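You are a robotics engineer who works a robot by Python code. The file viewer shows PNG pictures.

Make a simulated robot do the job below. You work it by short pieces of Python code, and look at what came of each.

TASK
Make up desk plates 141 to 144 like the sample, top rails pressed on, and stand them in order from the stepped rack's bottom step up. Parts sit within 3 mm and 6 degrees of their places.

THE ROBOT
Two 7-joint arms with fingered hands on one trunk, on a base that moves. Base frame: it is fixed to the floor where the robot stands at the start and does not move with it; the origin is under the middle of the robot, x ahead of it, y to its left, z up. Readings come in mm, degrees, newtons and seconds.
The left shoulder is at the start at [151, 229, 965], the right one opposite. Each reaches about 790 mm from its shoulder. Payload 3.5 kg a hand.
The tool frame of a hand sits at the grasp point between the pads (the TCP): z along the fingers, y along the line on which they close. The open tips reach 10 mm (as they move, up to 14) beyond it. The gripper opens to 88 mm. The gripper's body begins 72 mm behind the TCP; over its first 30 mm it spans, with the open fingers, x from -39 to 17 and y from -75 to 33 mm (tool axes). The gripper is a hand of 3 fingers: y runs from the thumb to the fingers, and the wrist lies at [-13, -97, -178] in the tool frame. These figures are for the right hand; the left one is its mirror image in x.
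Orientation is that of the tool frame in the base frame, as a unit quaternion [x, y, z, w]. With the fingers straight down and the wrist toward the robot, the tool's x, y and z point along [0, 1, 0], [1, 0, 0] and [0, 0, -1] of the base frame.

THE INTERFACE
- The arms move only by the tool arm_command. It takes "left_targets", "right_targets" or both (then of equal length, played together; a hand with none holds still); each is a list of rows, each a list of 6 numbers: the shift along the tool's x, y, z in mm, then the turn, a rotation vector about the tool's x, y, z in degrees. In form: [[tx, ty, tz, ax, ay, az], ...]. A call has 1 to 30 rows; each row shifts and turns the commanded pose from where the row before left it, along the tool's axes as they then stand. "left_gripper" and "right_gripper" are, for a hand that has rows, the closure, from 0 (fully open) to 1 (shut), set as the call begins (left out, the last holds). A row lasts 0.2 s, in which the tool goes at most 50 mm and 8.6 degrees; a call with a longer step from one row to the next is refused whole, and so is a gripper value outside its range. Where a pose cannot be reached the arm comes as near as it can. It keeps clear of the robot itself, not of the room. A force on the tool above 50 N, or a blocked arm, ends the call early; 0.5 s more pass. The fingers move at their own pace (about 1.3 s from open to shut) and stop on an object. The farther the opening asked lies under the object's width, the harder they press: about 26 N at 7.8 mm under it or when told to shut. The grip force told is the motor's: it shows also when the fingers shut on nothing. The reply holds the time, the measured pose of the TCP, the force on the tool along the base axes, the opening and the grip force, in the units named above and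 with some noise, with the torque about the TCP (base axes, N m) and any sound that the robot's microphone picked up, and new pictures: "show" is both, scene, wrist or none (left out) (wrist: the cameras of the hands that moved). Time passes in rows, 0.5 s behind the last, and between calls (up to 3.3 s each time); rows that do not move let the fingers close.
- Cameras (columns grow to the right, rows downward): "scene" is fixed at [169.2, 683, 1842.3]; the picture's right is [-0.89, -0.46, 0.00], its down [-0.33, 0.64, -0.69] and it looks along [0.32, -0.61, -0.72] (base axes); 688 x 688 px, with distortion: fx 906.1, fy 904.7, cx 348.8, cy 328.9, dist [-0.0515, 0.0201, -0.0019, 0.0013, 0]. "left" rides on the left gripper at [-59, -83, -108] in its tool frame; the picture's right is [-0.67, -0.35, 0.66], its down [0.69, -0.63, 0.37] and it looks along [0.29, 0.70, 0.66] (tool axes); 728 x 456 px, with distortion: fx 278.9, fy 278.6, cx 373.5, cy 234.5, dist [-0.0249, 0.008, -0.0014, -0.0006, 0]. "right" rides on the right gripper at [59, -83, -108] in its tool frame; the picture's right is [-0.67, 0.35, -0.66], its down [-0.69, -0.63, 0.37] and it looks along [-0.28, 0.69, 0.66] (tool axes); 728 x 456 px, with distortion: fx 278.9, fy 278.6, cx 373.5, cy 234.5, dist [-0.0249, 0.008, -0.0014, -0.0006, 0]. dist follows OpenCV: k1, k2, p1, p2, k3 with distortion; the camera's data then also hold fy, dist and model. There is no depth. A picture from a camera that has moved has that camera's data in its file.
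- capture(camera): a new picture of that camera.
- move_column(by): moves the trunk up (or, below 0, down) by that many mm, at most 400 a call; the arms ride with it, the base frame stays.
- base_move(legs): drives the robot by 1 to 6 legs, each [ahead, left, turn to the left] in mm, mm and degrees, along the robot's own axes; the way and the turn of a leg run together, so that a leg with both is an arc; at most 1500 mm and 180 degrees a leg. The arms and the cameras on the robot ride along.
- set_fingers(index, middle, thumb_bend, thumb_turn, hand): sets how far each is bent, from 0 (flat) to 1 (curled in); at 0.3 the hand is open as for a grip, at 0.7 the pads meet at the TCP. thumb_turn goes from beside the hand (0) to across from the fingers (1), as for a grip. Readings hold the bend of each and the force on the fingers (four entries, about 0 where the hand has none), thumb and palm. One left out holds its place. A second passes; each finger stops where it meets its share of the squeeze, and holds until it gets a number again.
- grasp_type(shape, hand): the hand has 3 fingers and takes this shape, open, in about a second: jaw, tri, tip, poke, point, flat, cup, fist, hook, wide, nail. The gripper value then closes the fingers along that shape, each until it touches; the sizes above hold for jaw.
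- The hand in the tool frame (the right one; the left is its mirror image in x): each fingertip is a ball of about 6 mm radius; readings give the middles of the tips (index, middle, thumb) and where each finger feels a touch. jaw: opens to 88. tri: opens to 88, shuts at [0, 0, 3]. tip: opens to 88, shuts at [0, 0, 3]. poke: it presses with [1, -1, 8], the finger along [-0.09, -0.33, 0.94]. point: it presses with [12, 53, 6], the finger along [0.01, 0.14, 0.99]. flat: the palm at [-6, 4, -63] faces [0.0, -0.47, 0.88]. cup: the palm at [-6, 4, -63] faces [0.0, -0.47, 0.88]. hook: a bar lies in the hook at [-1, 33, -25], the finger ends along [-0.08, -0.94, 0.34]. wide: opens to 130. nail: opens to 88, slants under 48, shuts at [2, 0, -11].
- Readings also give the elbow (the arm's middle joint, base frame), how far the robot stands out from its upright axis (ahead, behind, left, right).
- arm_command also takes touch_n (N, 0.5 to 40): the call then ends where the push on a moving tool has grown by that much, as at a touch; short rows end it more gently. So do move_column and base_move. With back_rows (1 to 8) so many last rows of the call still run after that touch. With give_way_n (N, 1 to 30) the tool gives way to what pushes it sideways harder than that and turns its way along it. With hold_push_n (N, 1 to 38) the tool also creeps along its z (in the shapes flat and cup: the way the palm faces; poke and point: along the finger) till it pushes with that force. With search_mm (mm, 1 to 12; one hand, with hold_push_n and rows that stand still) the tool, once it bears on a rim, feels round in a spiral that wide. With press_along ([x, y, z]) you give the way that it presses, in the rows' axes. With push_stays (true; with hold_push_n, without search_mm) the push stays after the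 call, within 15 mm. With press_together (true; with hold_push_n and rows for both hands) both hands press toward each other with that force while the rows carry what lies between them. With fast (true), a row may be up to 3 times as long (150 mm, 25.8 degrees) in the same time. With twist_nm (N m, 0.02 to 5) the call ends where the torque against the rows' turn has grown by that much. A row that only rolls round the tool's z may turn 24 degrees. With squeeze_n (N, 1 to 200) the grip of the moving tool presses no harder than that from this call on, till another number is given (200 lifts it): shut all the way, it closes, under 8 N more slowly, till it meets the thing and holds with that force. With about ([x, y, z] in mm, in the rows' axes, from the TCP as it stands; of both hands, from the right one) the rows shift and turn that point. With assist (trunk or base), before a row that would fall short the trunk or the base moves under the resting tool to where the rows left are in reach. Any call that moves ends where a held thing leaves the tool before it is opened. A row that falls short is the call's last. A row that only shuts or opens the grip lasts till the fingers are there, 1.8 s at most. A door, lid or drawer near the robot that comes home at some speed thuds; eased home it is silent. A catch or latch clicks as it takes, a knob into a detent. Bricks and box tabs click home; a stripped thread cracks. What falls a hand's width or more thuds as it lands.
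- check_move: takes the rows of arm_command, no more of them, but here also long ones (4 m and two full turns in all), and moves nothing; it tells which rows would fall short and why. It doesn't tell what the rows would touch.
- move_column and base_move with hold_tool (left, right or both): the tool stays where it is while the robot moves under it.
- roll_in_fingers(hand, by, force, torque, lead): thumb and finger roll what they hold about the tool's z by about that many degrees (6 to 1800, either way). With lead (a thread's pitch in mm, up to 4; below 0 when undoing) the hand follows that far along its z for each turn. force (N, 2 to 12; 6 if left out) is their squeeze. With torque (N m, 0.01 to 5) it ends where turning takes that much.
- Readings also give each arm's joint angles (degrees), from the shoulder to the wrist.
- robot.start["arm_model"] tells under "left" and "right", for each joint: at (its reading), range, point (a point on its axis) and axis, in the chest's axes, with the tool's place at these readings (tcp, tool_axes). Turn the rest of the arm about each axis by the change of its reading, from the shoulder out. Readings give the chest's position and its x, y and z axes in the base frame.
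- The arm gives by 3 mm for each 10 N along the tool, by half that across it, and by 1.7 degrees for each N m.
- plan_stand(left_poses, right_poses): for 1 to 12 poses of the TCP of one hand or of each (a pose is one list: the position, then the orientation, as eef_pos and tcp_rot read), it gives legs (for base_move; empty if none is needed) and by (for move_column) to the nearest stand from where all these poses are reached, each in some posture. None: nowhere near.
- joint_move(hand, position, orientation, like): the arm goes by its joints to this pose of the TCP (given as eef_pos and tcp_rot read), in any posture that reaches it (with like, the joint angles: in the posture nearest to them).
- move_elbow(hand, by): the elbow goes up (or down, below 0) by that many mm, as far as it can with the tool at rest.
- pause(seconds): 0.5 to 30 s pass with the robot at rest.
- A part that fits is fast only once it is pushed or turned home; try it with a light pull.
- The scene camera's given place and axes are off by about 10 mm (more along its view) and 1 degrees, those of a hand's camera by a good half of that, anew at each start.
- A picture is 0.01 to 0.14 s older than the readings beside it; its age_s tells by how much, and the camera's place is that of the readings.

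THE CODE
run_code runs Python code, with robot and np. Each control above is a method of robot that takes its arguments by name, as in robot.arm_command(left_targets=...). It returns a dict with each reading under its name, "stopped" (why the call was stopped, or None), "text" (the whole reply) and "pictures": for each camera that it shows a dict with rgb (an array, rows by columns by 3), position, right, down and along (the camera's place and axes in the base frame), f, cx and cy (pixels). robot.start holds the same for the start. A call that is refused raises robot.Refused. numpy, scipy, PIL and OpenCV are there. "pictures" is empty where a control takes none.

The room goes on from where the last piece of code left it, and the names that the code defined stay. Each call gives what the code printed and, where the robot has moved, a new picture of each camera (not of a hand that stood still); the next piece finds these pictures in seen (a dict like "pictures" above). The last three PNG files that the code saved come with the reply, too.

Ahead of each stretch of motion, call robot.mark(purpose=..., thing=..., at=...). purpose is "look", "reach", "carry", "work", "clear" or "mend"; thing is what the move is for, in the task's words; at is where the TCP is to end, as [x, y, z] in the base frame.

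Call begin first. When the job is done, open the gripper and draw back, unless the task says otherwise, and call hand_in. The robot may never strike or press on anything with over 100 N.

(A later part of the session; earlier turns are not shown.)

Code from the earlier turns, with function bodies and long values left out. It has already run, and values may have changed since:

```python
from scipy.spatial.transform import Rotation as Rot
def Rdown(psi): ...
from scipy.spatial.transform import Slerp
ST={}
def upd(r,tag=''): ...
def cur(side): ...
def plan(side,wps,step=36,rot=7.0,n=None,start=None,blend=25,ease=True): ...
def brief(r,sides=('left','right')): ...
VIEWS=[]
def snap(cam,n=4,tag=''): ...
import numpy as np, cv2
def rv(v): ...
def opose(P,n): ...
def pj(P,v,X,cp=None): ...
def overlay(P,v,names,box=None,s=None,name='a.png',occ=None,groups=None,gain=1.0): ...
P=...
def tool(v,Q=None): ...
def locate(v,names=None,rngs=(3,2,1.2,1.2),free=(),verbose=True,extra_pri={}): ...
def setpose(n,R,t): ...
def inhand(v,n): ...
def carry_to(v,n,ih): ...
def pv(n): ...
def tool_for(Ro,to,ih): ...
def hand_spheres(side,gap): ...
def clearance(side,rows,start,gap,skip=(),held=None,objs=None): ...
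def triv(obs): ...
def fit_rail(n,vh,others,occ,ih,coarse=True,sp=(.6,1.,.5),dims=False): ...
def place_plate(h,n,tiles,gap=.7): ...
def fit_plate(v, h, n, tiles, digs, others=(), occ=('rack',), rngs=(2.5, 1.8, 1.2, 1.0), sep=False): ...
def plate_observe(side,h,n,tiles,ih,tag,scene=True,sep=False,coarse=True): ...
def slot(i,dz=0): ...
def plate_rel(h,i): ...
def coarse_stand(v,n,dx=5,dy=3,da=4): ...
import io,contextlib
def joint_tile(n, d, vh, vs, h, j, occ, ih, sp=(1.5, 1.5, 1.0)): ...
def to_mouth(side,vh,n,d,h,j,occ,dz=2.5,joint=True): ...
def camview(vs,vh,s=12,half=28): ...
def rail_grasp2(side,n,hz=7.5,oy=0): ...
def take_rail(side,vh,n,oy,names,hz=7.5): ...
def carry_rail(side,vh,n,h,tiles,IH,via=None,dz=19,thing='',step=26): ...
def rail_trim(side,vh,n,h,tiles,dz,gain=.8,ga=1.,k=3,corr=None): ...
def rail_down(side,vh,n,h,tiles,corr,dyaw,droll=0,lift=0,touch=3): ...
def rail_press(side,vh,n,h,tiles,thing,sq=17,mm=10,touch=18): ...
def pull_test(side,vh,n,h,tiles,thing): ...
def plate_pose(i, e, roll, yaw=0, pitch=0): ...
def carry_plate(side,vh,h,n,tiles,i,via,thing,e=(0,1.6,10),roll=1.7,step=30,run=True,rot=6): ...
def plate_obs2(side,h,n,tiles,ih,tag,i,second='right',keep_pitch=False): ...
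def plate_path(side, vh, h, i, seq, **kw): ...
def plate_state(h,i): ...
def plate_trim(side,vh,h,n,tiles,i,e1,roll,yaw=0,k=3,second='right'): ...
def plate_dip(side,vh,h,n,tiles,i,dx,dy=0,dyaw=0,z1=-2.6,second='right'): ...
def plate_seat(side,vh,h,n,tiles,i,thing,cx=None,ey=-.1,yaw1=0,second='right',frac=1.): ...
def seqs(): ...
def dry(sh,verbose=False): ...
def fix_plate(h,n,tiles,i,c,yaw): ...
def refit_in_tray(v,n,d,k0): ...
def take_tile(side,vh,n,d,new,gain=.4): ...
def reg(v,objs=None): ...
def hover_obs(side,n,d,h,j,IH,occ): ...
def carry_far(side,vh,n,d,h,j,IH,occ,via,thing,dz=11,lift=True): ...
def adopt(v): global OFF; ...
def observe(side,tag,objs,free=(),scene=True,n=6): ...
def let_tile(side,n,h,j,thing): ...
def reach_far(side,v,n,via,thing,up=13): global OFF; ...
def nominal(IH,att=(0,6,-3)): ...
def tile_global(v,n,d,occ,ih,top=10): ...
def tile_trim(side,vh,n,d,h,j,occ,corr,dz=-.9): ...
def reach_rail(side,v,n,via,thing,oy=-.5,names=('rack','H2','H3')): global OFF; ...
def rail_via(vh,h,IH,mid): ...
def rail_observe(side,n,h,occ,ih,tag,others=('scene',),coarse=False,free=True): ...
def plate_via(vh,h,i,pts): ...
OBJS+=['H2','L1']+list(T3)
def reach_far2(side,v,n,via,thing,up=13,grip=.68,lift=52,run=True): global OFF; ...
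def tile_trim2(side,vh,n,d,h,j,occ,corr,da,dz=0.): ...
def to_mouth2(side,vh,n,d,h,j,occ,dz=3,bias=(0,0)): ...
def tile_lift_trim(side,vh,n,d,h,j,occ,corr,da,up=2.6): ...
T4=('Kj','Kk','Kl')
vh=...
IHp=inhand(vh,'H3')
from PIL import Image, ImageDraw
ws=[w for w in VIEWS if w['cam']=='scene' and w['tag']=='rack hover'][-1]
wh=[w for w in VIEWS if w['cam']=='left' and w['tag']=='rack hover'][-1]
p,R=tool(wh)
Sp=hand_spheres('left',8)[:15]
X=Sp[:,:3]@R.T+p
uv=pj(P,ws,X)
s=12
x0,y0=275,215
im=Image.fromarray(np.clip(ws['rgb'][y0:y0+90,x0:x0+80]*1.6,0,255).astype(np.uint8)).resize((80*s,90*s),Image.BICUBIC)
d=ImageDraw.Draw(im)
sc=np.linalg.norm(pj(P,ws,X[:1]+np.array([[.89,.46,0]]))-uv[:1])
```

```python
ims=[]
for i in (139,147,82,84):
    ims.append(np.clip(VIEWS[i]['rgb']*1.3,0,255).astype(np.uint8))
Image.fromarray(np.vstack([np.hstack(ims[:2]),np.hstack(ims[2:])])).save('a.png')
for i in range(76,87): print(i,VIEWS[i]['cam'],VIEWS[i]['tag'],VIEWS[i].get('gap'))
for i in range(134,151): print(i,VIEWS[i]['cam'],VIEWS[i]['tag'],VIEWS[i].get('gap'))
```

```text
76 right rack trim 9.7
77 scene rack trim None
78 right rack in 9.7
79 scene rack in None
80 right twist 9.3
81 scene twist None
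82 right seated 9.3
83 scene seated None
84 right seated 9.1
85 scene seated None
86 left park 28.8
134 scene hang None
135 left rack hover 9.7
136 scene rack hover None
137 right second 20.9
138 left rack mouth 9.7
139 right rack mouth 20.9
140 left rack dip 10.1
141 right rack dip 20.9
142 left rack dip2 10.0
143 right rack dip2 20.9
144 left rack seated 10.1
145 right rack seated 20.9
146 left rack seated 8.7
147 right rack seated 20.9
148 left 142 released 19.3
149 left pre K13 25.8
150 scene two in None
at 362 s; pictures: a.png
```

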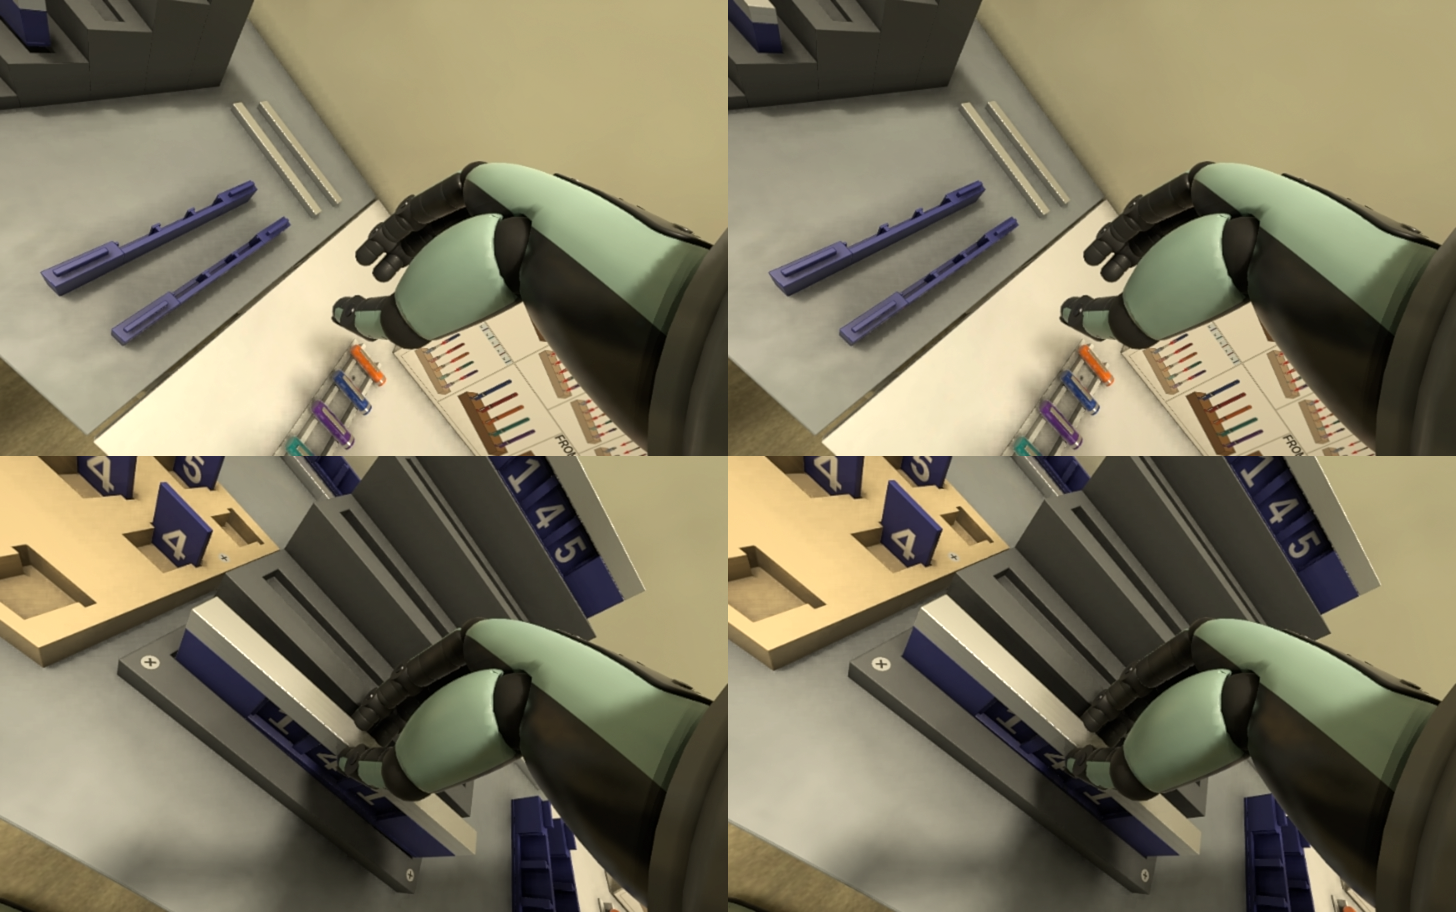

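```python
from scipy.optimize import least_squares
def backp(w,p,R,uv,xp):
    f=lambda q:(pj(P,w,(p+R@[xp,q[0],q[1]])[None])[0]-uv)
    return least_squares(f,[20,-30]).x
p,R=tool(wh)
for z in [(168,320),(122,530),(100,570),(110,600),(150,650),(190,750),(250,810),(300,860)]:
    uv=np.array(z)/12-.5+[275,215]; print(z,[backp(ws,p,R,uv,xp).round(1) for xp in(12,15,17)])
print(wh['tips'],wh['gap'])
# the same joints in the hand's own camera
im=Image.fromarray(np.clip(wh['rgb'][150:300,260:410]*2.6,0,255).astype(np.uint8)).resize((150*7,150*7),Image.BICUBIC); d=ImageDraw.Draw(im)
for xp,col in((-11,(255,0,0)),):
    for y in range(0,51,10):
        uv=(pj(P,wh,np.array([p+R@[xp,y,z] for z in(-80,10)]))-[260,150]+.5)*7; d.line([tuple(uv[0]),tuple(uv[1])],fill=col); d.text(tuple(uv[1]),'y%d'%y,fill=(255,255,0))
    for z in range(-70,11,10):
        uv=(pj(P,wh,np.array([p+R@[xp,y,z] for y in(0,50)]))-[260,150]+.5)*7; d.line([tuple(uv[0]),tuple(uv[1])],fill=col); d.text(tuple(uv[1]),'z%d'%z,fill=(0,255,255))
im.save('a.png')
w=snap('scene',6,'right hand'); reg(w,[]); p,R=cur('right'); print(p,R.round(2),ST['right_fingertips'],ST['right_finger_gap'])
x0,y0=485,0; s=11
im=Image.fromarray(np.clip(w['rgb'][y0:y0+80,x0:x0+90]*1.2,0,255).astype(np.uint8)).resize((90*s,80*s),Image.BICUBIC); d=ImageDraw.Draw(im)
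for xp,col in((5,(255,0,0)),):
    for y in range(0,51,10):
        uv=(pj(P,w,np.array([p+R@[xp,y,z] for z in(-80,10)]))-[x0,y0]+.5)*s; d.line([tuple(uv[0]),tuple(uv[1])],fill=col); d.text(tuple(uv[1]),'y%d'%y,fill=(0,0,255))
    for z in range(-70,11,10):
        uv=(pj(P,w,np.array([p+R@[xp,y,z] for y in(0,50)]))-[x0,y0]+.5)*s; d.line([tuple(uv[0]),tuple(uv[1])],fill=col); d.text(tuple(uv[1]),'z%d'%z,fill=(0,0,255))
for t in ST['right_fingertips']:
    uv=(pj(P,w,(p+R@np.array(t))[None])[0]-[x0,y0]+.5)*s; d.ellipse([uv[0]-5,uv[1]-5,uv[0]+5,uv[1]+5],fill=(0,255,0))
im.save('b.png')
```

```text
(168, 320) [array([ 35.4, -65.8]), array([ 33.8, -68.6]), array([ 32.7, -70.4])]
(122, 530) [array([ 39.9, -31.9]), array([ 38.3, -34.8]), array([ 37.2, -36.7])]
(100, 570) [array([ 42.6, -24.5]), array([ 41. , -27.4]), array([ 39.9, -29.3])]
(110, 600) [array([ 41.1, -20.6]), array([ 39.4, -23.5]), array([ 38.3, -25.4])]
(150, 650) [array([ 35.3, -15.5]), array([ 33.7, -18.4]), array([ 32.6, -20.4])]
(190, 750) [array([29.1, -2.7]), array([27.5, -5.7]), array([26.4, -7.7])]
(250, 810) [array([20.5,  2.6]), array([18.9, -0.4]), array([17.9, -2.4])]
(300, 860) [array([13.3,  7.1]), array([11.8,  4.1]), array([10.7,  2.1])]
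[[ -5.3   9.8   3. ]
 [  8.9   8.8   3.9]
 [ -0.5 -11.9   2.8]] 8.2
[ 542.9 -706.7 1002.2] [[-0.17  0.98  0.  ]
 [ 0.98  0.17 -0.  ]
 [-0.   -0.   -1.  ]] [[4.6, 15.6, 2.7], [-10.6, 17.2, 3.4], [0.6, -17.1, 3.4]] 20.9
at 362 s; pictures: a.png, b.png
```

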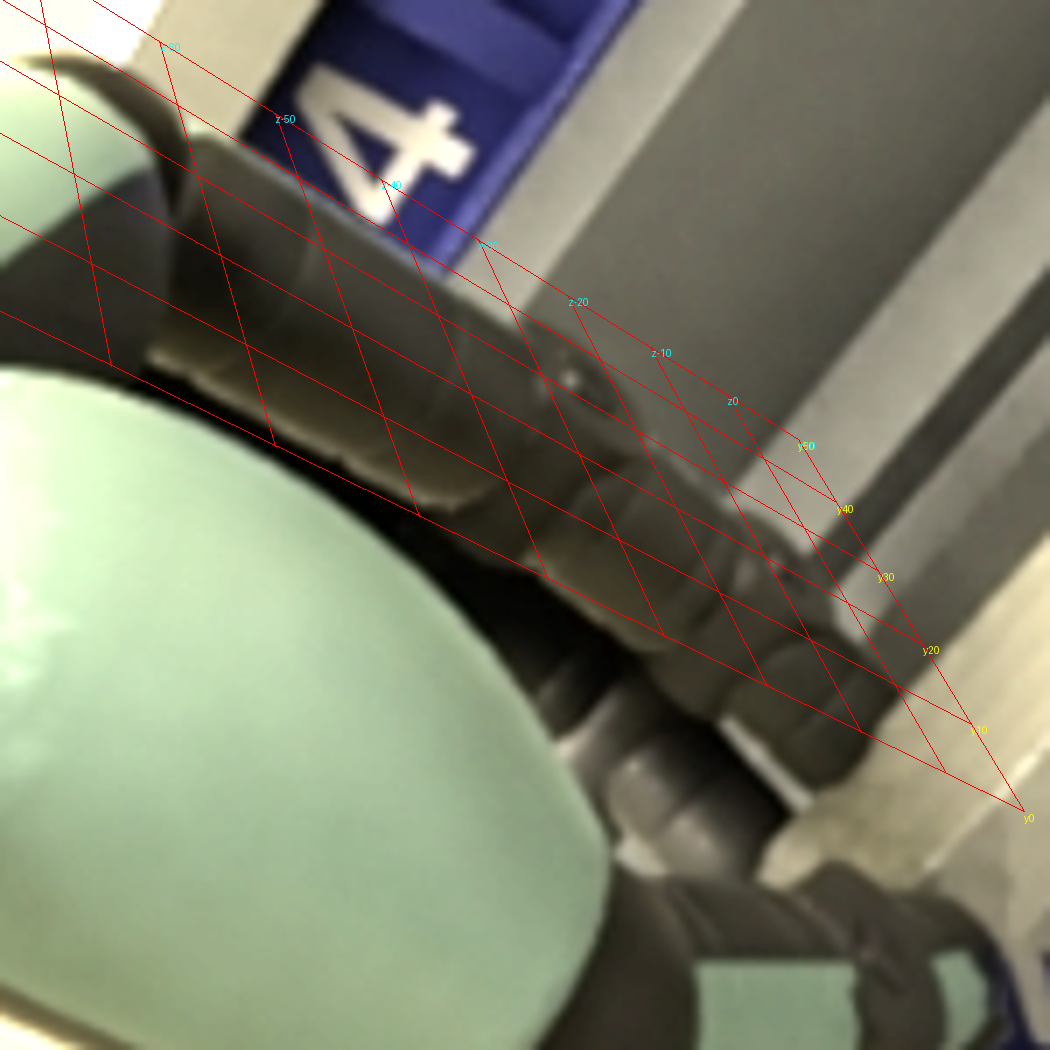

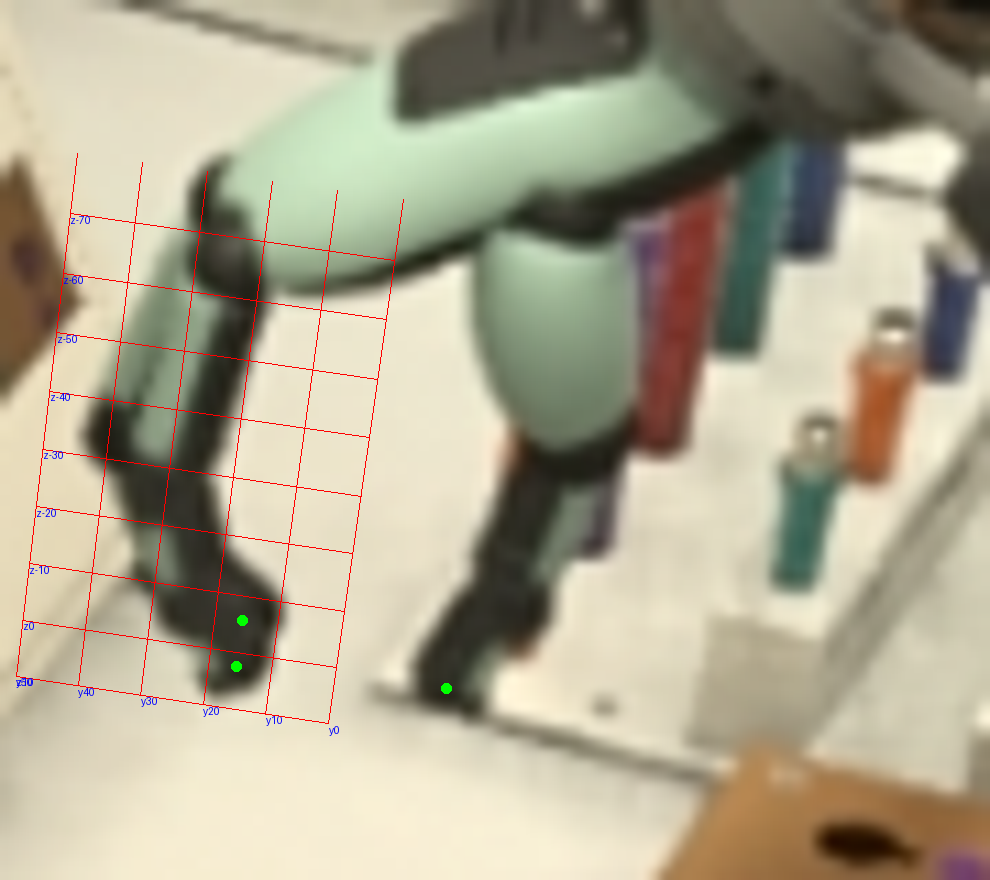

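```python
_hs_old=hand_spheres
def hand_spheres(side,gap):
    h=gap/2+6; S_=[]
    for x in(5,-9):
        S_+=[(x,h,3,6),(x,h+6,-1.5,6.5),(x,h*.85+13.5,-6,7),(x,h*.65+21,-17,7),(x,h*.45+30.5,-27,7.5),(x,h*.35+28,-37,7.5),(x,h*.25+27,-47,8),(x,25,-68,10)]
    S_+=[(0,-h-1,2,6.5),(0,-h-7,-9,8.5),(0,-h*.8-16,-24,10),(0,-h*.5-25,-45,15),(0,-33,-66,17)]
    S_+=[(x,y,z,0) for x in(-39,-11,17) for y in(-75,-20,33) for z in(-72,-102)]
    S_+=[(59,-83,-108,24),(55,-95,-130,26),(-13,-97,-178,55),(-13,-55,-135,48)]
    S_=np.array(S_,float)
    if side=='left': S_[:,0]*=-1
    return S_
IHp=inhand(vh,'H3')
for pit in(0,-4,-5,-6):
  for e,roll in (((.3,1.6,10),2.2),((.3,-.5,-5.4),0)):
    Ro,to=plate_pose(3,e,roll,0,pit); pt,Rt=tool_for(Ro,to,IHp)
    for gap in (8,20):
        with contextlib.redirect_stdout(io.StringIO()): o=clearance('left',[[0]*6],(pt,Rt),gap)
        print(pit,pt,gap,o[:3])
def carry_plate2(side,vh,h,n,tiles,i,pts,thing,e=(0,1.6,10),roll=2.1,pitch=-5,step=30,run=True,rot=6):
    IHp=inhand(vh,h); ih=inhand(vh,n); p0,R0=tool(vh); Ro,to=plate_pose(i,e,roll,0,pitch); pt,Rt=tool_for(Ro,to,IHp); sl=Slerp([0,1],Rot.from_matrix([R0,Rt]))
    wps=[(p0+[0,0,55],R0,28)]+[(np.array(p,float),sl(f).as_matrix(),b) for p,f,b in pts]+[(pt+[-4,0,42],Rt,28),(pt,Rt)]
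    rows=plan(side,wps,start=(p0,R0),step=step,rot=rot)
    held=np.array([[x,y,z] for x in(-7,7) for y in np.linspace(-93.6,93.6,21) for z in(0,23,47)])@IHp[0].T+IHp[1]
    o=clearance(side,rows[:-3],(p0,R0),9,held=held); o2=clearance(side,rows,(p0,R0),9,held=held); print(o[:4])
    c=robot.check_move(**{side+'_targets':rows})['text']; print(len(rows),pt,c[:300])
    if not run: return
    assert o2[0][0]>5 and 'every row is in reach' in c
    robot.mark(purpose='carry',thing=thing,at=[float(x) for x in pt-[0,0,e[2]+8]])
    r=upd(robot.arm_command(**{side+'_targets':rows})); brief(r,[side]); print(r[side+'_finger forces'])
    v,vs=plate_observe(side,h,n,tiles,ih,'rack hover'); plate_rel(h,i); return v,vs
pts4=[((612,-395,985),.66,50),((668,-255,1006),1,42)]
carry_plate2('left',vh,'H3','L2',T4,3,pts4,'',run=False)
```

```text
0 [ 689.9  -131.7   959.56] 8 [(5.6, 'Ls', 'hand', 0, 4), (17.6, 'rack', 'hand', 0, 0), (17.7, 'Hs', 'hand', 0, 3)]
0 [ 689.9  -131.7   959.56] 20 [(3.9, 'Ls', 'hand', 0, 4), (12.9, 'Hs', 'hand', 0, 10), (14.7, 'rack', 'hand', 0, 0)]
0 [ 689.89 -132.08  940.62] 8 [(1.8, 'Ls', 'hand', 0, 4), (2.7, 'rack', 'hand', 0, 10), (6.6, 'Hs', 'hand', 0, 12)]
0 [ 689.89 -132.08  940.62] 20 [(-1.0, 'rack', 'hand', 0, 9), (-0.8, 'Ls', 'hand', 0, 4), (4.4, 'Hs', 'hand', 0, 12)]
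-4 [ 686.77 -131.62  959.48] 8 [(10.9, 'Ls', 'hand', 0, 4), (19.9, 'rack', 'hand', 0, 0), (21.5, 'Hs', 'hand', 0, 2)]
-4 [ 686.77 -131.62  959.48] 20 [(9.1, 'Ls', 'hand', 0, 4), (16.8, 'Hs', 'hand', 0, 10), (17.0, 'rack', 'hand', 0, 0)]
-4 [ 686.89 -132.    940.55] 8 [(5.5, 'rack', 'hand', 0, 10), (6.9, 'Ls', 'hand', 0, 4), (11.8, 'Hs', 'hand', 0, 12)]
-4 [ 686.89 -132.    940.55] 20 [(2.1, 'rack', 'hand', 0, 1), (4.2, 'Ls', 'hand', 0, 4), (9.7, 'Hs', 'hand', 0, 12)]
-5 [ 686.   -131.59  959.43] 8 [(12.3, 'Ls', 'hand', 0, 4), (20.5, 'rack', 'hand', 0, 0), (22.5, 'Hs', 'hand', 0, 2)]
-5 [ 686.   -131.59  959.43] 20 [(10.4, 'Ls', 'hand', 0, 4), (17.6, 'rack', 'hand', 0, 0), (17.8, 'Hs', 'hand', 0, 10)]
-5 [ 686.14 -131.98  940.5 ] 8 [(6.2, 'rack', 'hand', 0, 10), (8.2, 'Ls', 'hand', 0, 4), (13.2, 'Hs', 'hand', 0, 12)]
-5 [ 686.14 -131.98  940.5 ] 20 [(2.9, 'rack', 'hand', 0, 1), (5.5, 'Ls', 'hand', 0, 4), (11.0, 'Hs', 'hand', 0, 12)]
-6 [ 685.22 -131.57  959.37] 8 [(13.6, 'Ls', 'hand', 0, 4), (21.1, 'rack', 'hand', 0, 0), (23.4, 'Hs', 'hand', 0, 2)]
-6 [ 685.22 -131.57  959.37] 20 [(11.8, 'Ls', 'hand', 0, 4), (18.2, 'rack', 'hand', 0, 0), (18.8, 'Hs', 'hand', 0, 10)]
-6 [ 685.39 -131.96  940.43] 8 [(7.0, 'rack', 'hand', 0, 10), (9.5, 'Ls', 'hand', 0, 4), (14.5, 'Hs', 'hand', 0, 12)]
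-6 [ 685.39 -131.96  940.43] 20 [(3.7, 'rack', 'hand', 0, 1), (6.8, 'Ls', 'hand', 0, 4), (12.4, 'Hs', 'hand', 0, 12)]
clear []
clear [(9.4, 'rack', 'held', 23, 0), (12.3, 'Ls', 'hand', 23, 4)]
[(31.8, 'rack', 'held', 20, 69), (39.1, 'Ls', 'hand', 20, 2), (43.1, 'Hs', 'held', 20, 75), (44.2, 'Ls', 'held', 20, 123)]
24 [ 685.71 -131.51  959.27] every row is in reach
left fingertips at the last pose, as now bent (base frame): [[695.0, -139.0, 955.0], [696.0, -123.0, 956.0], [674.0, -133.0, 953.0]]
at 362 s; pictures: scene
```

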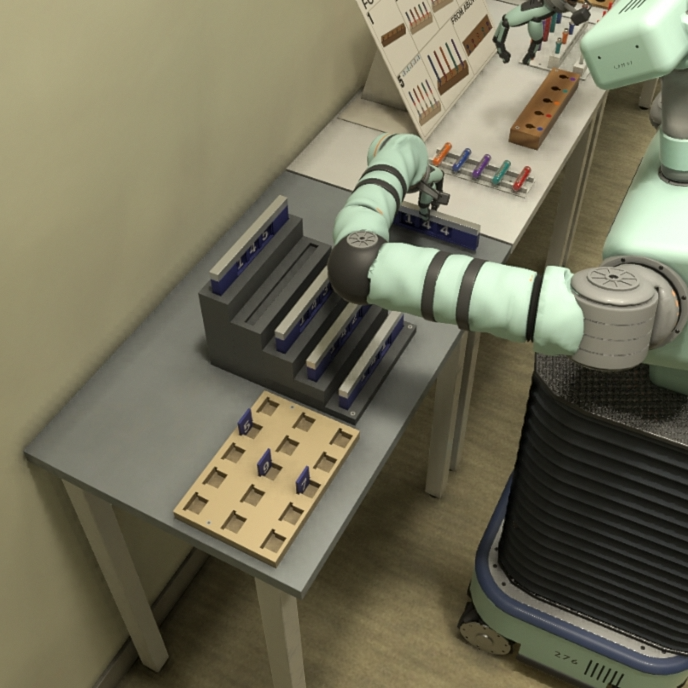

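```python
vh,vs=carry_plate2('left',vh,'H3','L2',T4,3,pts4,'plate 144 to the fourth step of the rack',e=(0,1.6,11))
```

```text
clear []
clear [(10.4, 'rack', 'held', 23, 0), (12.9, 'Ls', 'hand', 23, 4)]
[(32.2, 'rack', 'held', 20, 69), (39.6, 'Ls', 'hand', 20, 2), (43.1, 'Hs', 'held', 20, 75), (44.2, 'Ls', 'held', 20, 117)]
24 [ 685.71 -131.51  960.27] every row is in reach
left fingertips at the last pose, as now bent (base frame): [[695.0, -139.0, 956.0], [696.0, -123.0, 957.0], [674.0, -133.0, 954.0]]
t 367.5 stopped: None
left [ 685.4 -133.6  960. ] psi -0.56 tilt [ 1.18 -7.06] F [0.3, -0.9, -0.9] gap 5.6 grip 12.7 elbow [418.4, 115.6, 1197.8] q [ 121.   76. -102.  120.   81.  -71.  101.]
  >> left_touch [[-7.0, 5.1, 3.9], [9.8, 6.3, 3.2], [-0.1, -9.6, 3.3]]
  >> left joints allow a turn about the tool's z of [130.0, -90.0]
[9.4, 3.1, 0.0, 0.0, 12.6, 0.1]
244 left rack hover 911 med 0.22 [-0.37  0.62 -0.92 -0.24 -0.08 -0.07]
 tool [ 685.78 -133.14  959.61] psi -0.56 [ 0.91 -7.08]
coarse (np.float64(2.6035664727546095), np.float64(-3.5), np.float64(-2.0), -0.6)
L2 [ 685.61 -132.87  167.33   -4.96    0.28   -5.07] sd [0.12 0.09 0.15 0.11 0.13 1.11] [('left', 217, 0.06), ('scene', 36, 0.25)] pin [-0.22 -0.47 -0.06] inhand [ 0.11 -1.33  9.32] [-1.16  1.95 -4.41]
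H3 [ 688.67 -132.92  133.68   -4.7     0.28   -4.88] sd [0.07 0.04 0.1  0.05 0.08 0.11] rail on holder [-0.1  -0.1  33.66] [ 0.09 -0.03 -0.17] [('left', 'H3', 432, 0.11), ('left', 'L2', 204, 0.07), ('scene', 'H3', 61, 0.19), ('scene', 'L2', 26, 0.27)]
 SLOT c [-0.44 -1.95 13.52] left end [ 4.78 -2.09 13.97] right end [-5.66 -1.8  13.07] ang [ 0.14 -4.88 -3.21]
at 368 s; pictures: scene, left, a.png, b.png
```

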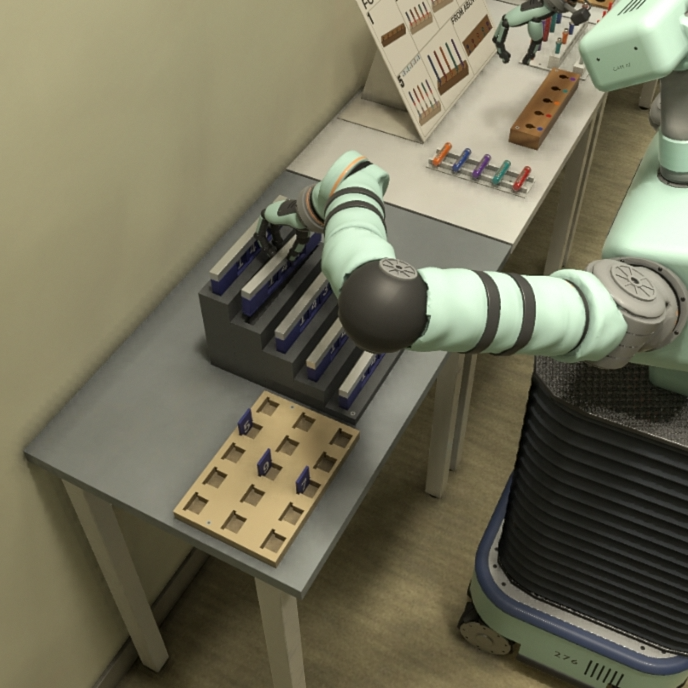

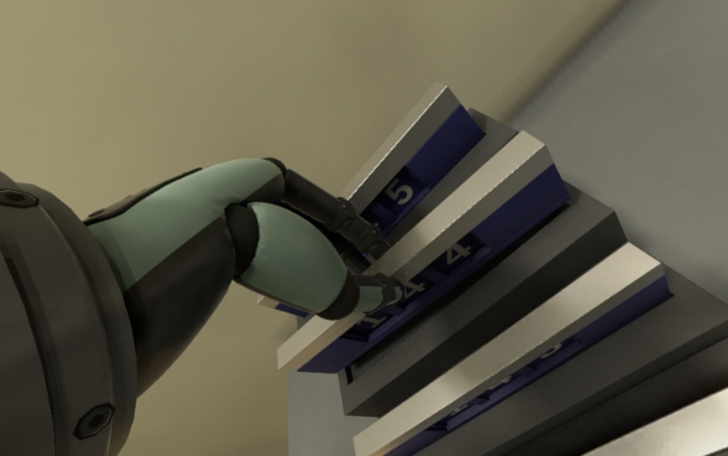

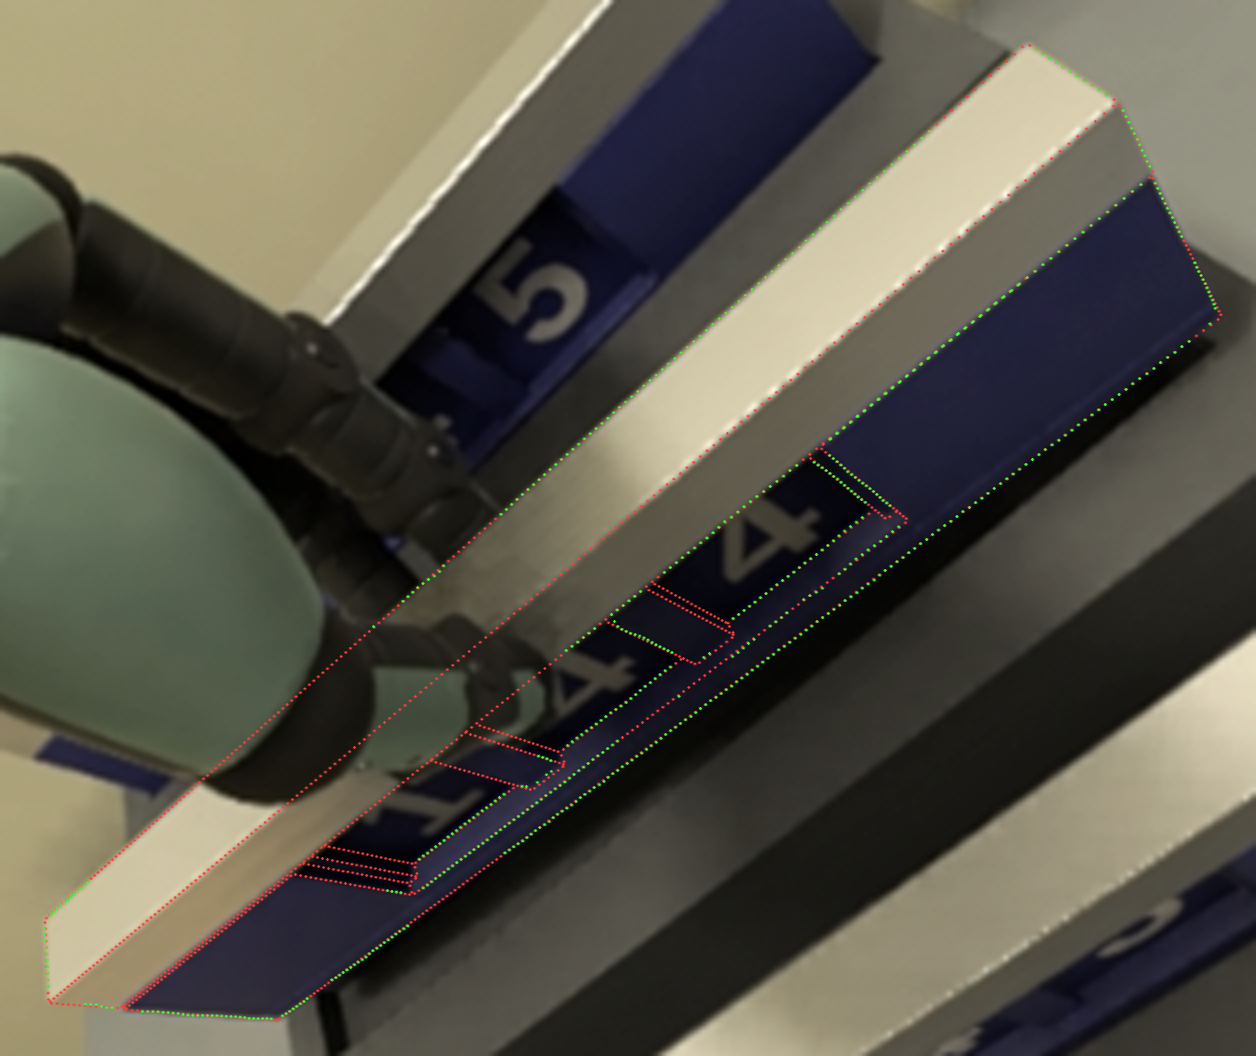

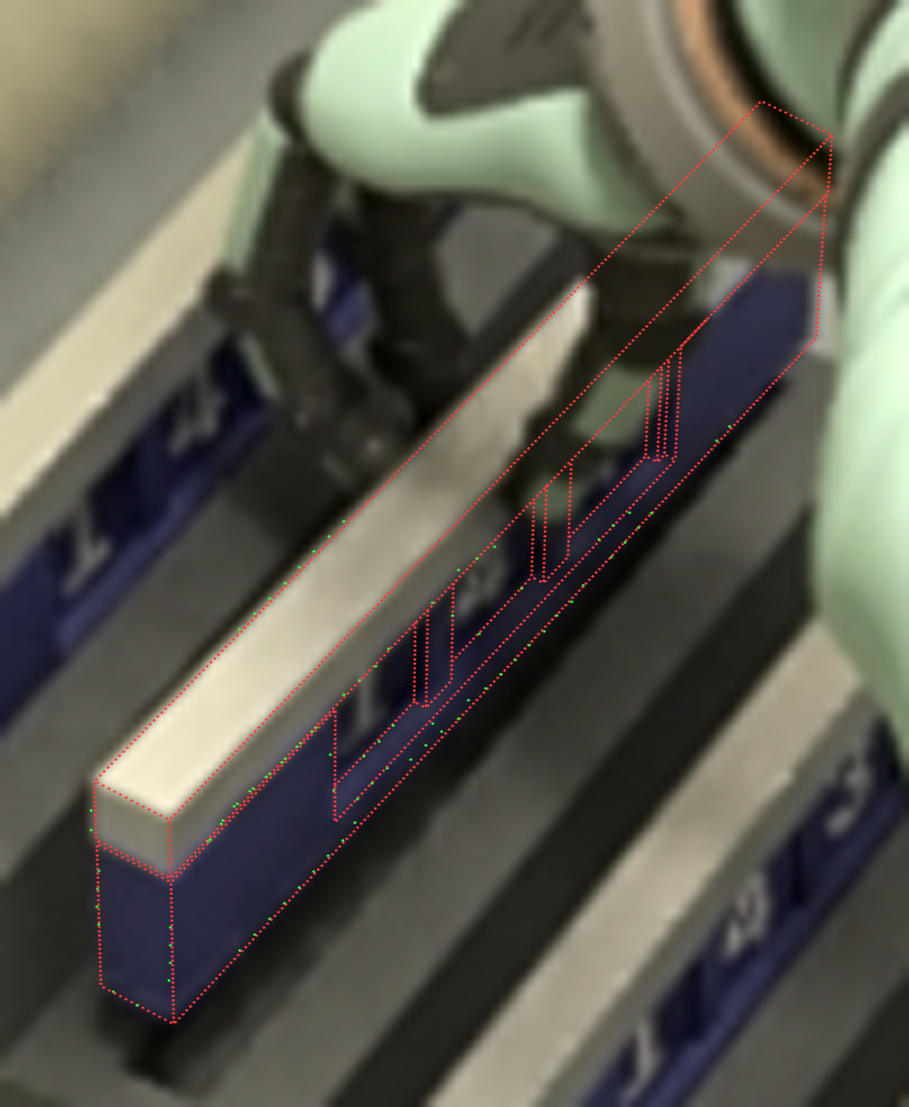

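```python
vh=plate_trim('left',vh,'H3','L2',T4,3,(0.0,1.7,4.8),2.2,yaw=0,k=4,second=None)
print(ST['left_fingertips'],ST['left_finger forces']); o=clearance('left',[[0]*6],tool(vh),8); print(o[:3])
```

```text
t 368.8 stopped: None
left [ 686.9 -130.2  953.3] psi 2.55 tilt [ 3.57 -7.22] F [0.3, 0.0, -2.2] gap 6.8 grip 12.5 elbow [421.6, 107.7, 1200.4] q [ 122.   74. -103.  120.   81.  -76.  106.]
  >> left_touch [[-7.2, 5.3, 3.8], [9.9, 4.4, 2.5], [-2.1, -9.8, 3.6]]
  >> left joints allow a turn about the tool's z of [130.0, -90.0]
[-0.02, 0.04, 0.0]
tool [ 686.02 -130.11  954.01] one view: SLOT c [-0.41  3.07  8.24] left end [-5.69  2.79 13.12] right end [4.87 3.34 3.36] ang [ 3.14 -5.3   3.1 ]
H3 [ 688.83 -127.91  128.4     1.61    3.     -5.38] sd [0.08 0.05 0.1  0.06 0.09 0.12] rail on holder [-0.2  -0.19 33.85] [ 0.14 -0.05 -0.17] [('left', 'H3', 489, 0.11), ('left', 'L2', 184, 0.07)]
 SLOT c [-0.41  3.07  8.24] left end [-5.69  2.79 13.12] right end [4.88 3.34 3.35] ang [ 3.14 -5.3   3.1 ]
inhand [-0.28 -1.66  8.97] [ 0.12  1.88 -1.24]
[[-6.6, 7.9, 3.9], [10.0, 9.4, 2.8], [-2.2, -12.8, 3.7]] [9.7, 3.4, 0.0, 0.1, 13.0, 0.0]
clear [(9.3, 'Ls', 'hand', 0, 4)]
[(9.3, 'Ls', 'hand', 0, 4), (16.3, 'rack', 'hand', 0, 1), (20.9, 'Hs', 'hand', 0, 11)]
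at 369 s; pictures: scene, left, a.png
```

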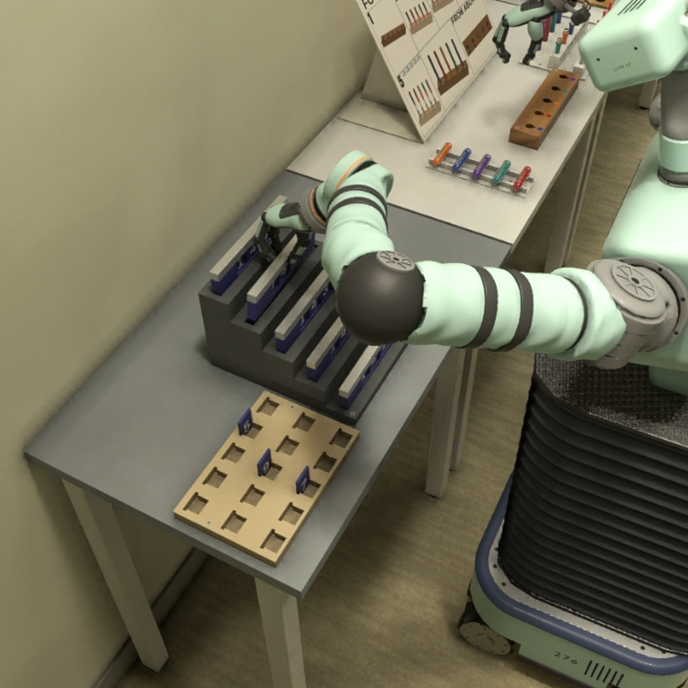

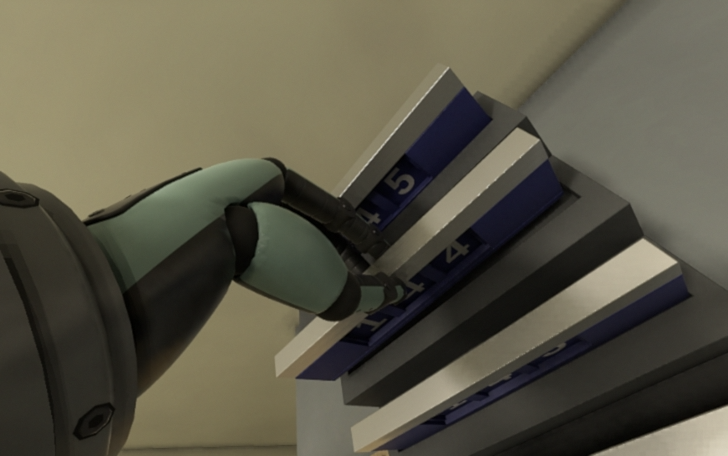

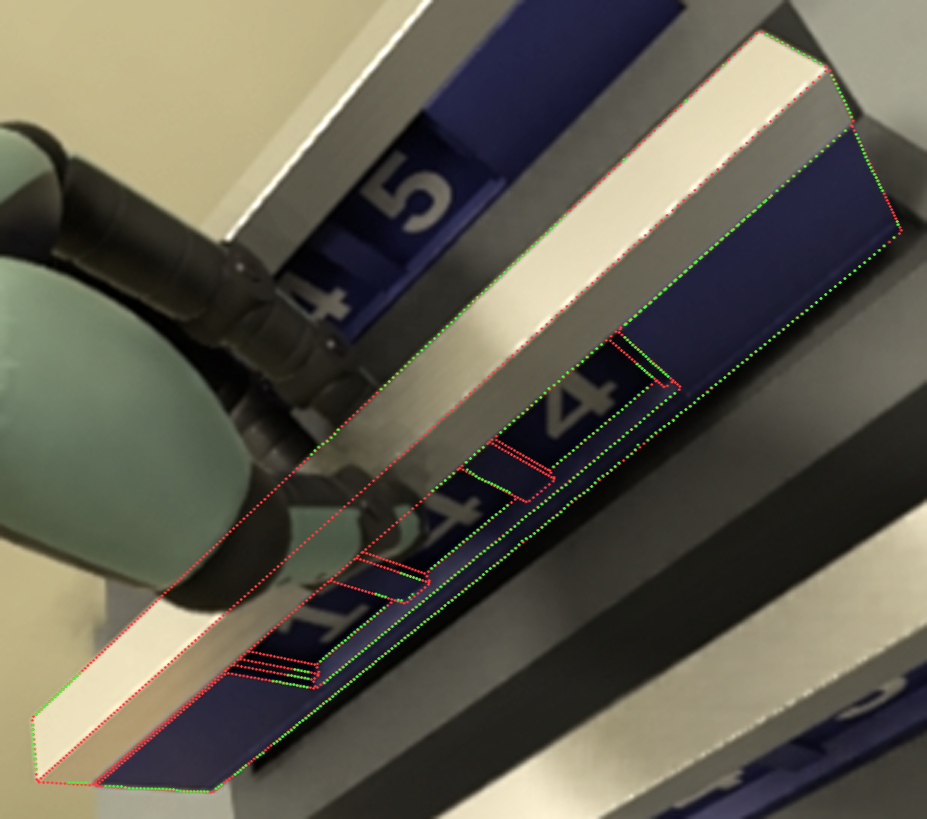

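```python
vh=plate_trim('left',vh,'H3','L2',T4,3,(0.1,2.2,3.4),2.6,yaw=0.1,k=6,second=None)
print(ST['left_fingertips'],ST['left_finger forces']); o=clearance('left',[[0]*6],tool(vh),8); print(o[:3])
```

```text
t 370.1 stopped: None
left [ 685.2 -131.4  953.2] psi -0.59 tilt [ 2.8  -7.23] F [0.5, 0.2, -2.1] gap 6.5 grip 11.7 elbow [418.9, 108.6, 1197.5] q [ 121.   75. -102.  120.   80.  -73.  102.]
  >> left_mean force [-0.14, -0.09, -1.31]
  >> left_touch [[-6.6, 5.7, 4.3], [10.2, 5.4, 3.0], [-1.4, -9.3, 3.0]]
  >> right_mean force [-0.44, 0.09, 0.04]
  >> left joints allow a turn about the tool's z of [130.0, -90.0]
[-0.02, 0.01, 0.01]
tool [ 686.41 -131.34  953.11] one view: SLOT c [0.1  1.75 7.33] left end [ 1.28  1.63 11.96] right end [-1.07  1.88  2.71] ang [ 2.79 -5.67 -0.86]
H3 [ 689.3  -129.24  127.5    -2.36    2.83   -5.64] sd [0.07 0.05 0.1  0.05 0.09 0.12] rail on holder [-0.16 -0.08 33.85] [ 0.12 -0.02 -0.19] [('left', 'H3', 493, 0.1), ('left', 'L2', 204, 0.07)]
 SLOT c [0.1  1.75 7.34] left end [ 1.28  1.63 11.95] right end [-1.08  1.87  2.72] ang [ 2.79 -5.66 -0.86]
inhand [ 0.05 -1.79  8.97] [-0.02  1.4  -2.06]
[[-6.6, 7.9, 3.9], [10.0, 9.4, 2.8], [-0.7, -13.3, 3.0]] [9.0, 3.2, 0.0, 0.0, 12.4, 0.0]
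clear [(8.7, 'Ls', 'hand', 0, 4)]
[(8.7, 'Ls', 'hand', 0, 4), (15.4, 'rack', 'hand', 0, 1), (19.6, 'Hs', 'hand', 0, 3)]
at 370 s; pictures: scene, left, a.png
```

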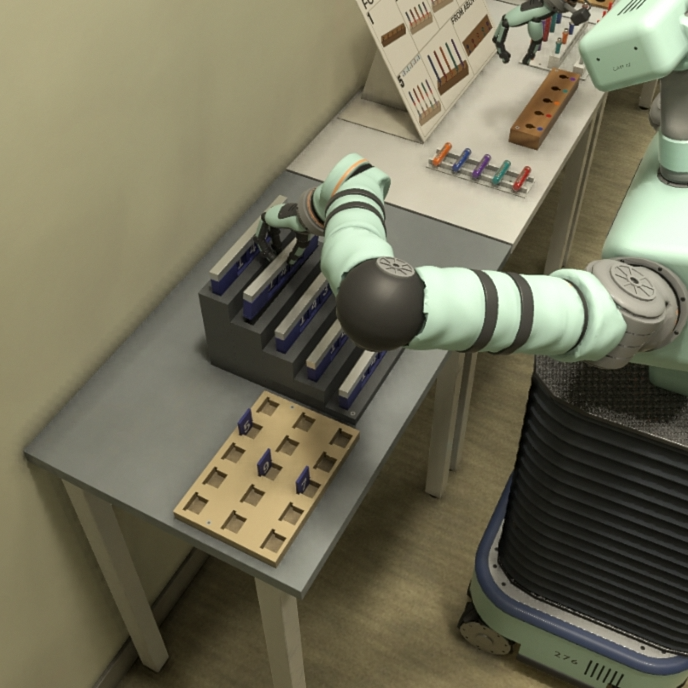

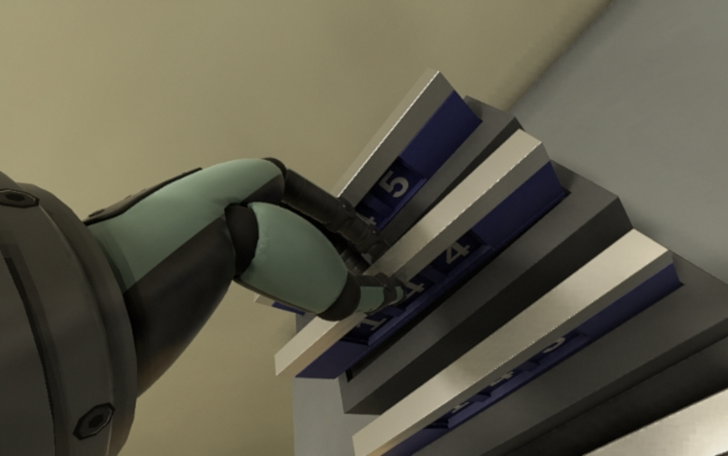

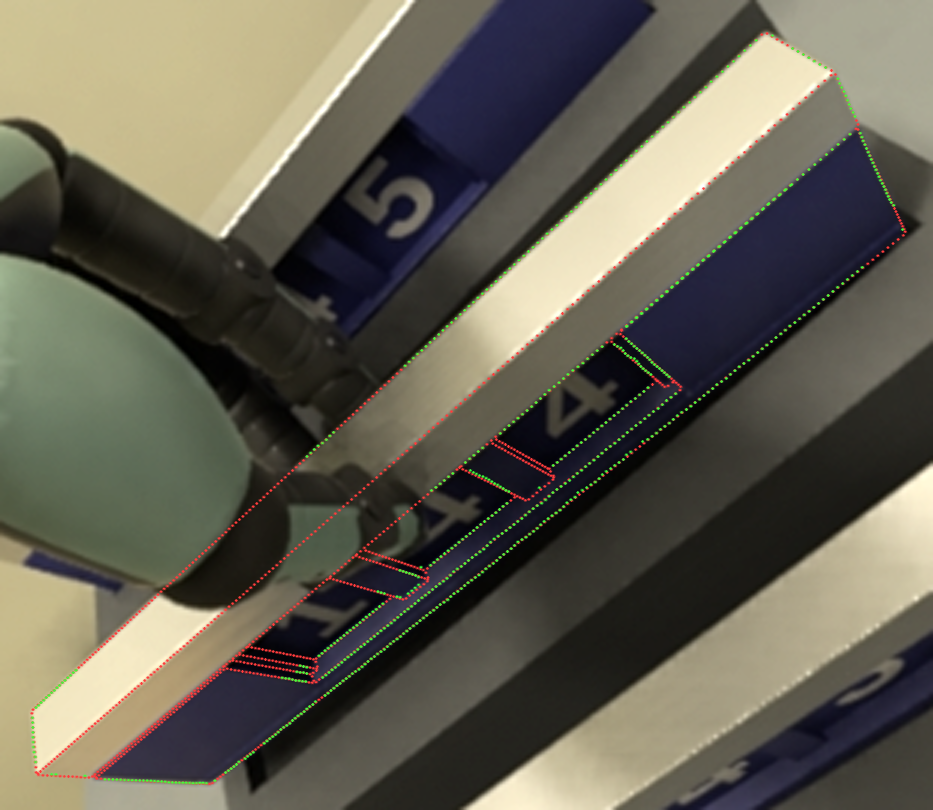

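```python
def plate_obs3(side,h,n,tiles,ih,tag,i):
    with contextlib.redirect_stdout(io.StringIO()):
        v=snap(side,8,tag); reg(v,OBJS); carry_to(v,n,ih); place_plate(h,n,tiles); v['objs']+=[h,n]+list(tiles); locate(v,names=OBJS)
        carry_to(v,n,ih); Rk=slot(i)[1]; pit=Rot.from_matrix(Rk.T@opose(P,n)[0]).as_rotvec(degrees=True)[1]
        fit_rail(n,v,[],['rack'],ih,coarse=True,sp=(1,1.5,1.5)); R,t=opose(P,n); piv=t+R@[0,0,6.5]; a=Rot.from_matrix(Rk.T@R).as_rotvec(degrees=True); a[1]=pit
        R=Rk@rv(a); setpose(n,R,piv-R@[0,0,6.5]); place_plate(h,n,tiles); fit_plate(v,h,n,tiles,None,[],rngs=(1.5,1.2,1.))
    print('tool',tool(v)[0]); G=fit_plate(v,h,n,tiles,None,[],rngs=(1.3,1.,1.)); plate_rel(h,i); ih2=inhand(v,n); print('inhand',ih2[1],Rot.from_matrix(Rdown(0)@ih2[0]).as_rotvec(degrees=True))
    overlay(P,v,[n,h],occ=[h,n,'rack']+list(tiles),s=3,gain=1.5,groups=G); o=clearance(side,[[0]*6],tool(v),8); return v
ih=inhand(vh,'L2'); e,a=plate_state('H3',3); z1=-2.8; zs=np.r_[e[2]-.1,e[2]-.4,np.arange(e[2]-1.2,z1+.4,-1.0),z1]
seq=[((e[0]+1.3*min(1,.6+.4*k),e[1],z),a[0],a[2]+.72*min(1,.6+.4*k)) for k,z in enumerate(zs)]
r=plate_path('left',vh,'H3',3,seq,touch_n=2.5); vh=plate_obs3('left','H3','L2',T4,ih,'rack dip',3)
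```

```text
t 371.8 stopped: None
left [ 687.8 -130.9  948.3] psi 0.39 tilt [ 2.86 -7.05] F [0.6, 0.2, -1.0] gap 6.7 grip 11.7 elbow [421.5, 108.5, 1196.1] q [ 120.   74. -102.  120.   79.  -73.  104.]
  >> left_touch [[-7.1, 4.3, 3.8], [9.1, 6.7, 3.2], [-1.1, -8.2, 2.7]]
  >> left joints allow a turn about the tool's z of [130.0, -90.0]
[-0.01, -0.01, -0.01]
tool [ 686.59 -131.    949.03]
H3 [ 689.79 -129.22  123.48   -2.61    2.23   -5.8 ] sd [0.08 0.05 0.11 0.05 0.09 0.14] rail on holder [-0.15 -0.09 33.86] [ 0.12 -0.01 -0.19] [('left', 'H3', 436, 0.1), ('left', 'L2', 212, 0.08)]
 SLOT c [0.59 1.78 3.31] left end [2.23 1.7  6.95] right end [-1.06  1.87 -0.32] ang [ 2.17 -5.82 -1.12]
inhand [ 0.15 -1.54  8.93] [-0.51  1.16 -3.25]
clear [(7.6, 'Ls', 'hand', 0, 4), (12.0, 'rack', 'hand', 0, 1)]
at 372 s; pictures: scene, left, a.png
```

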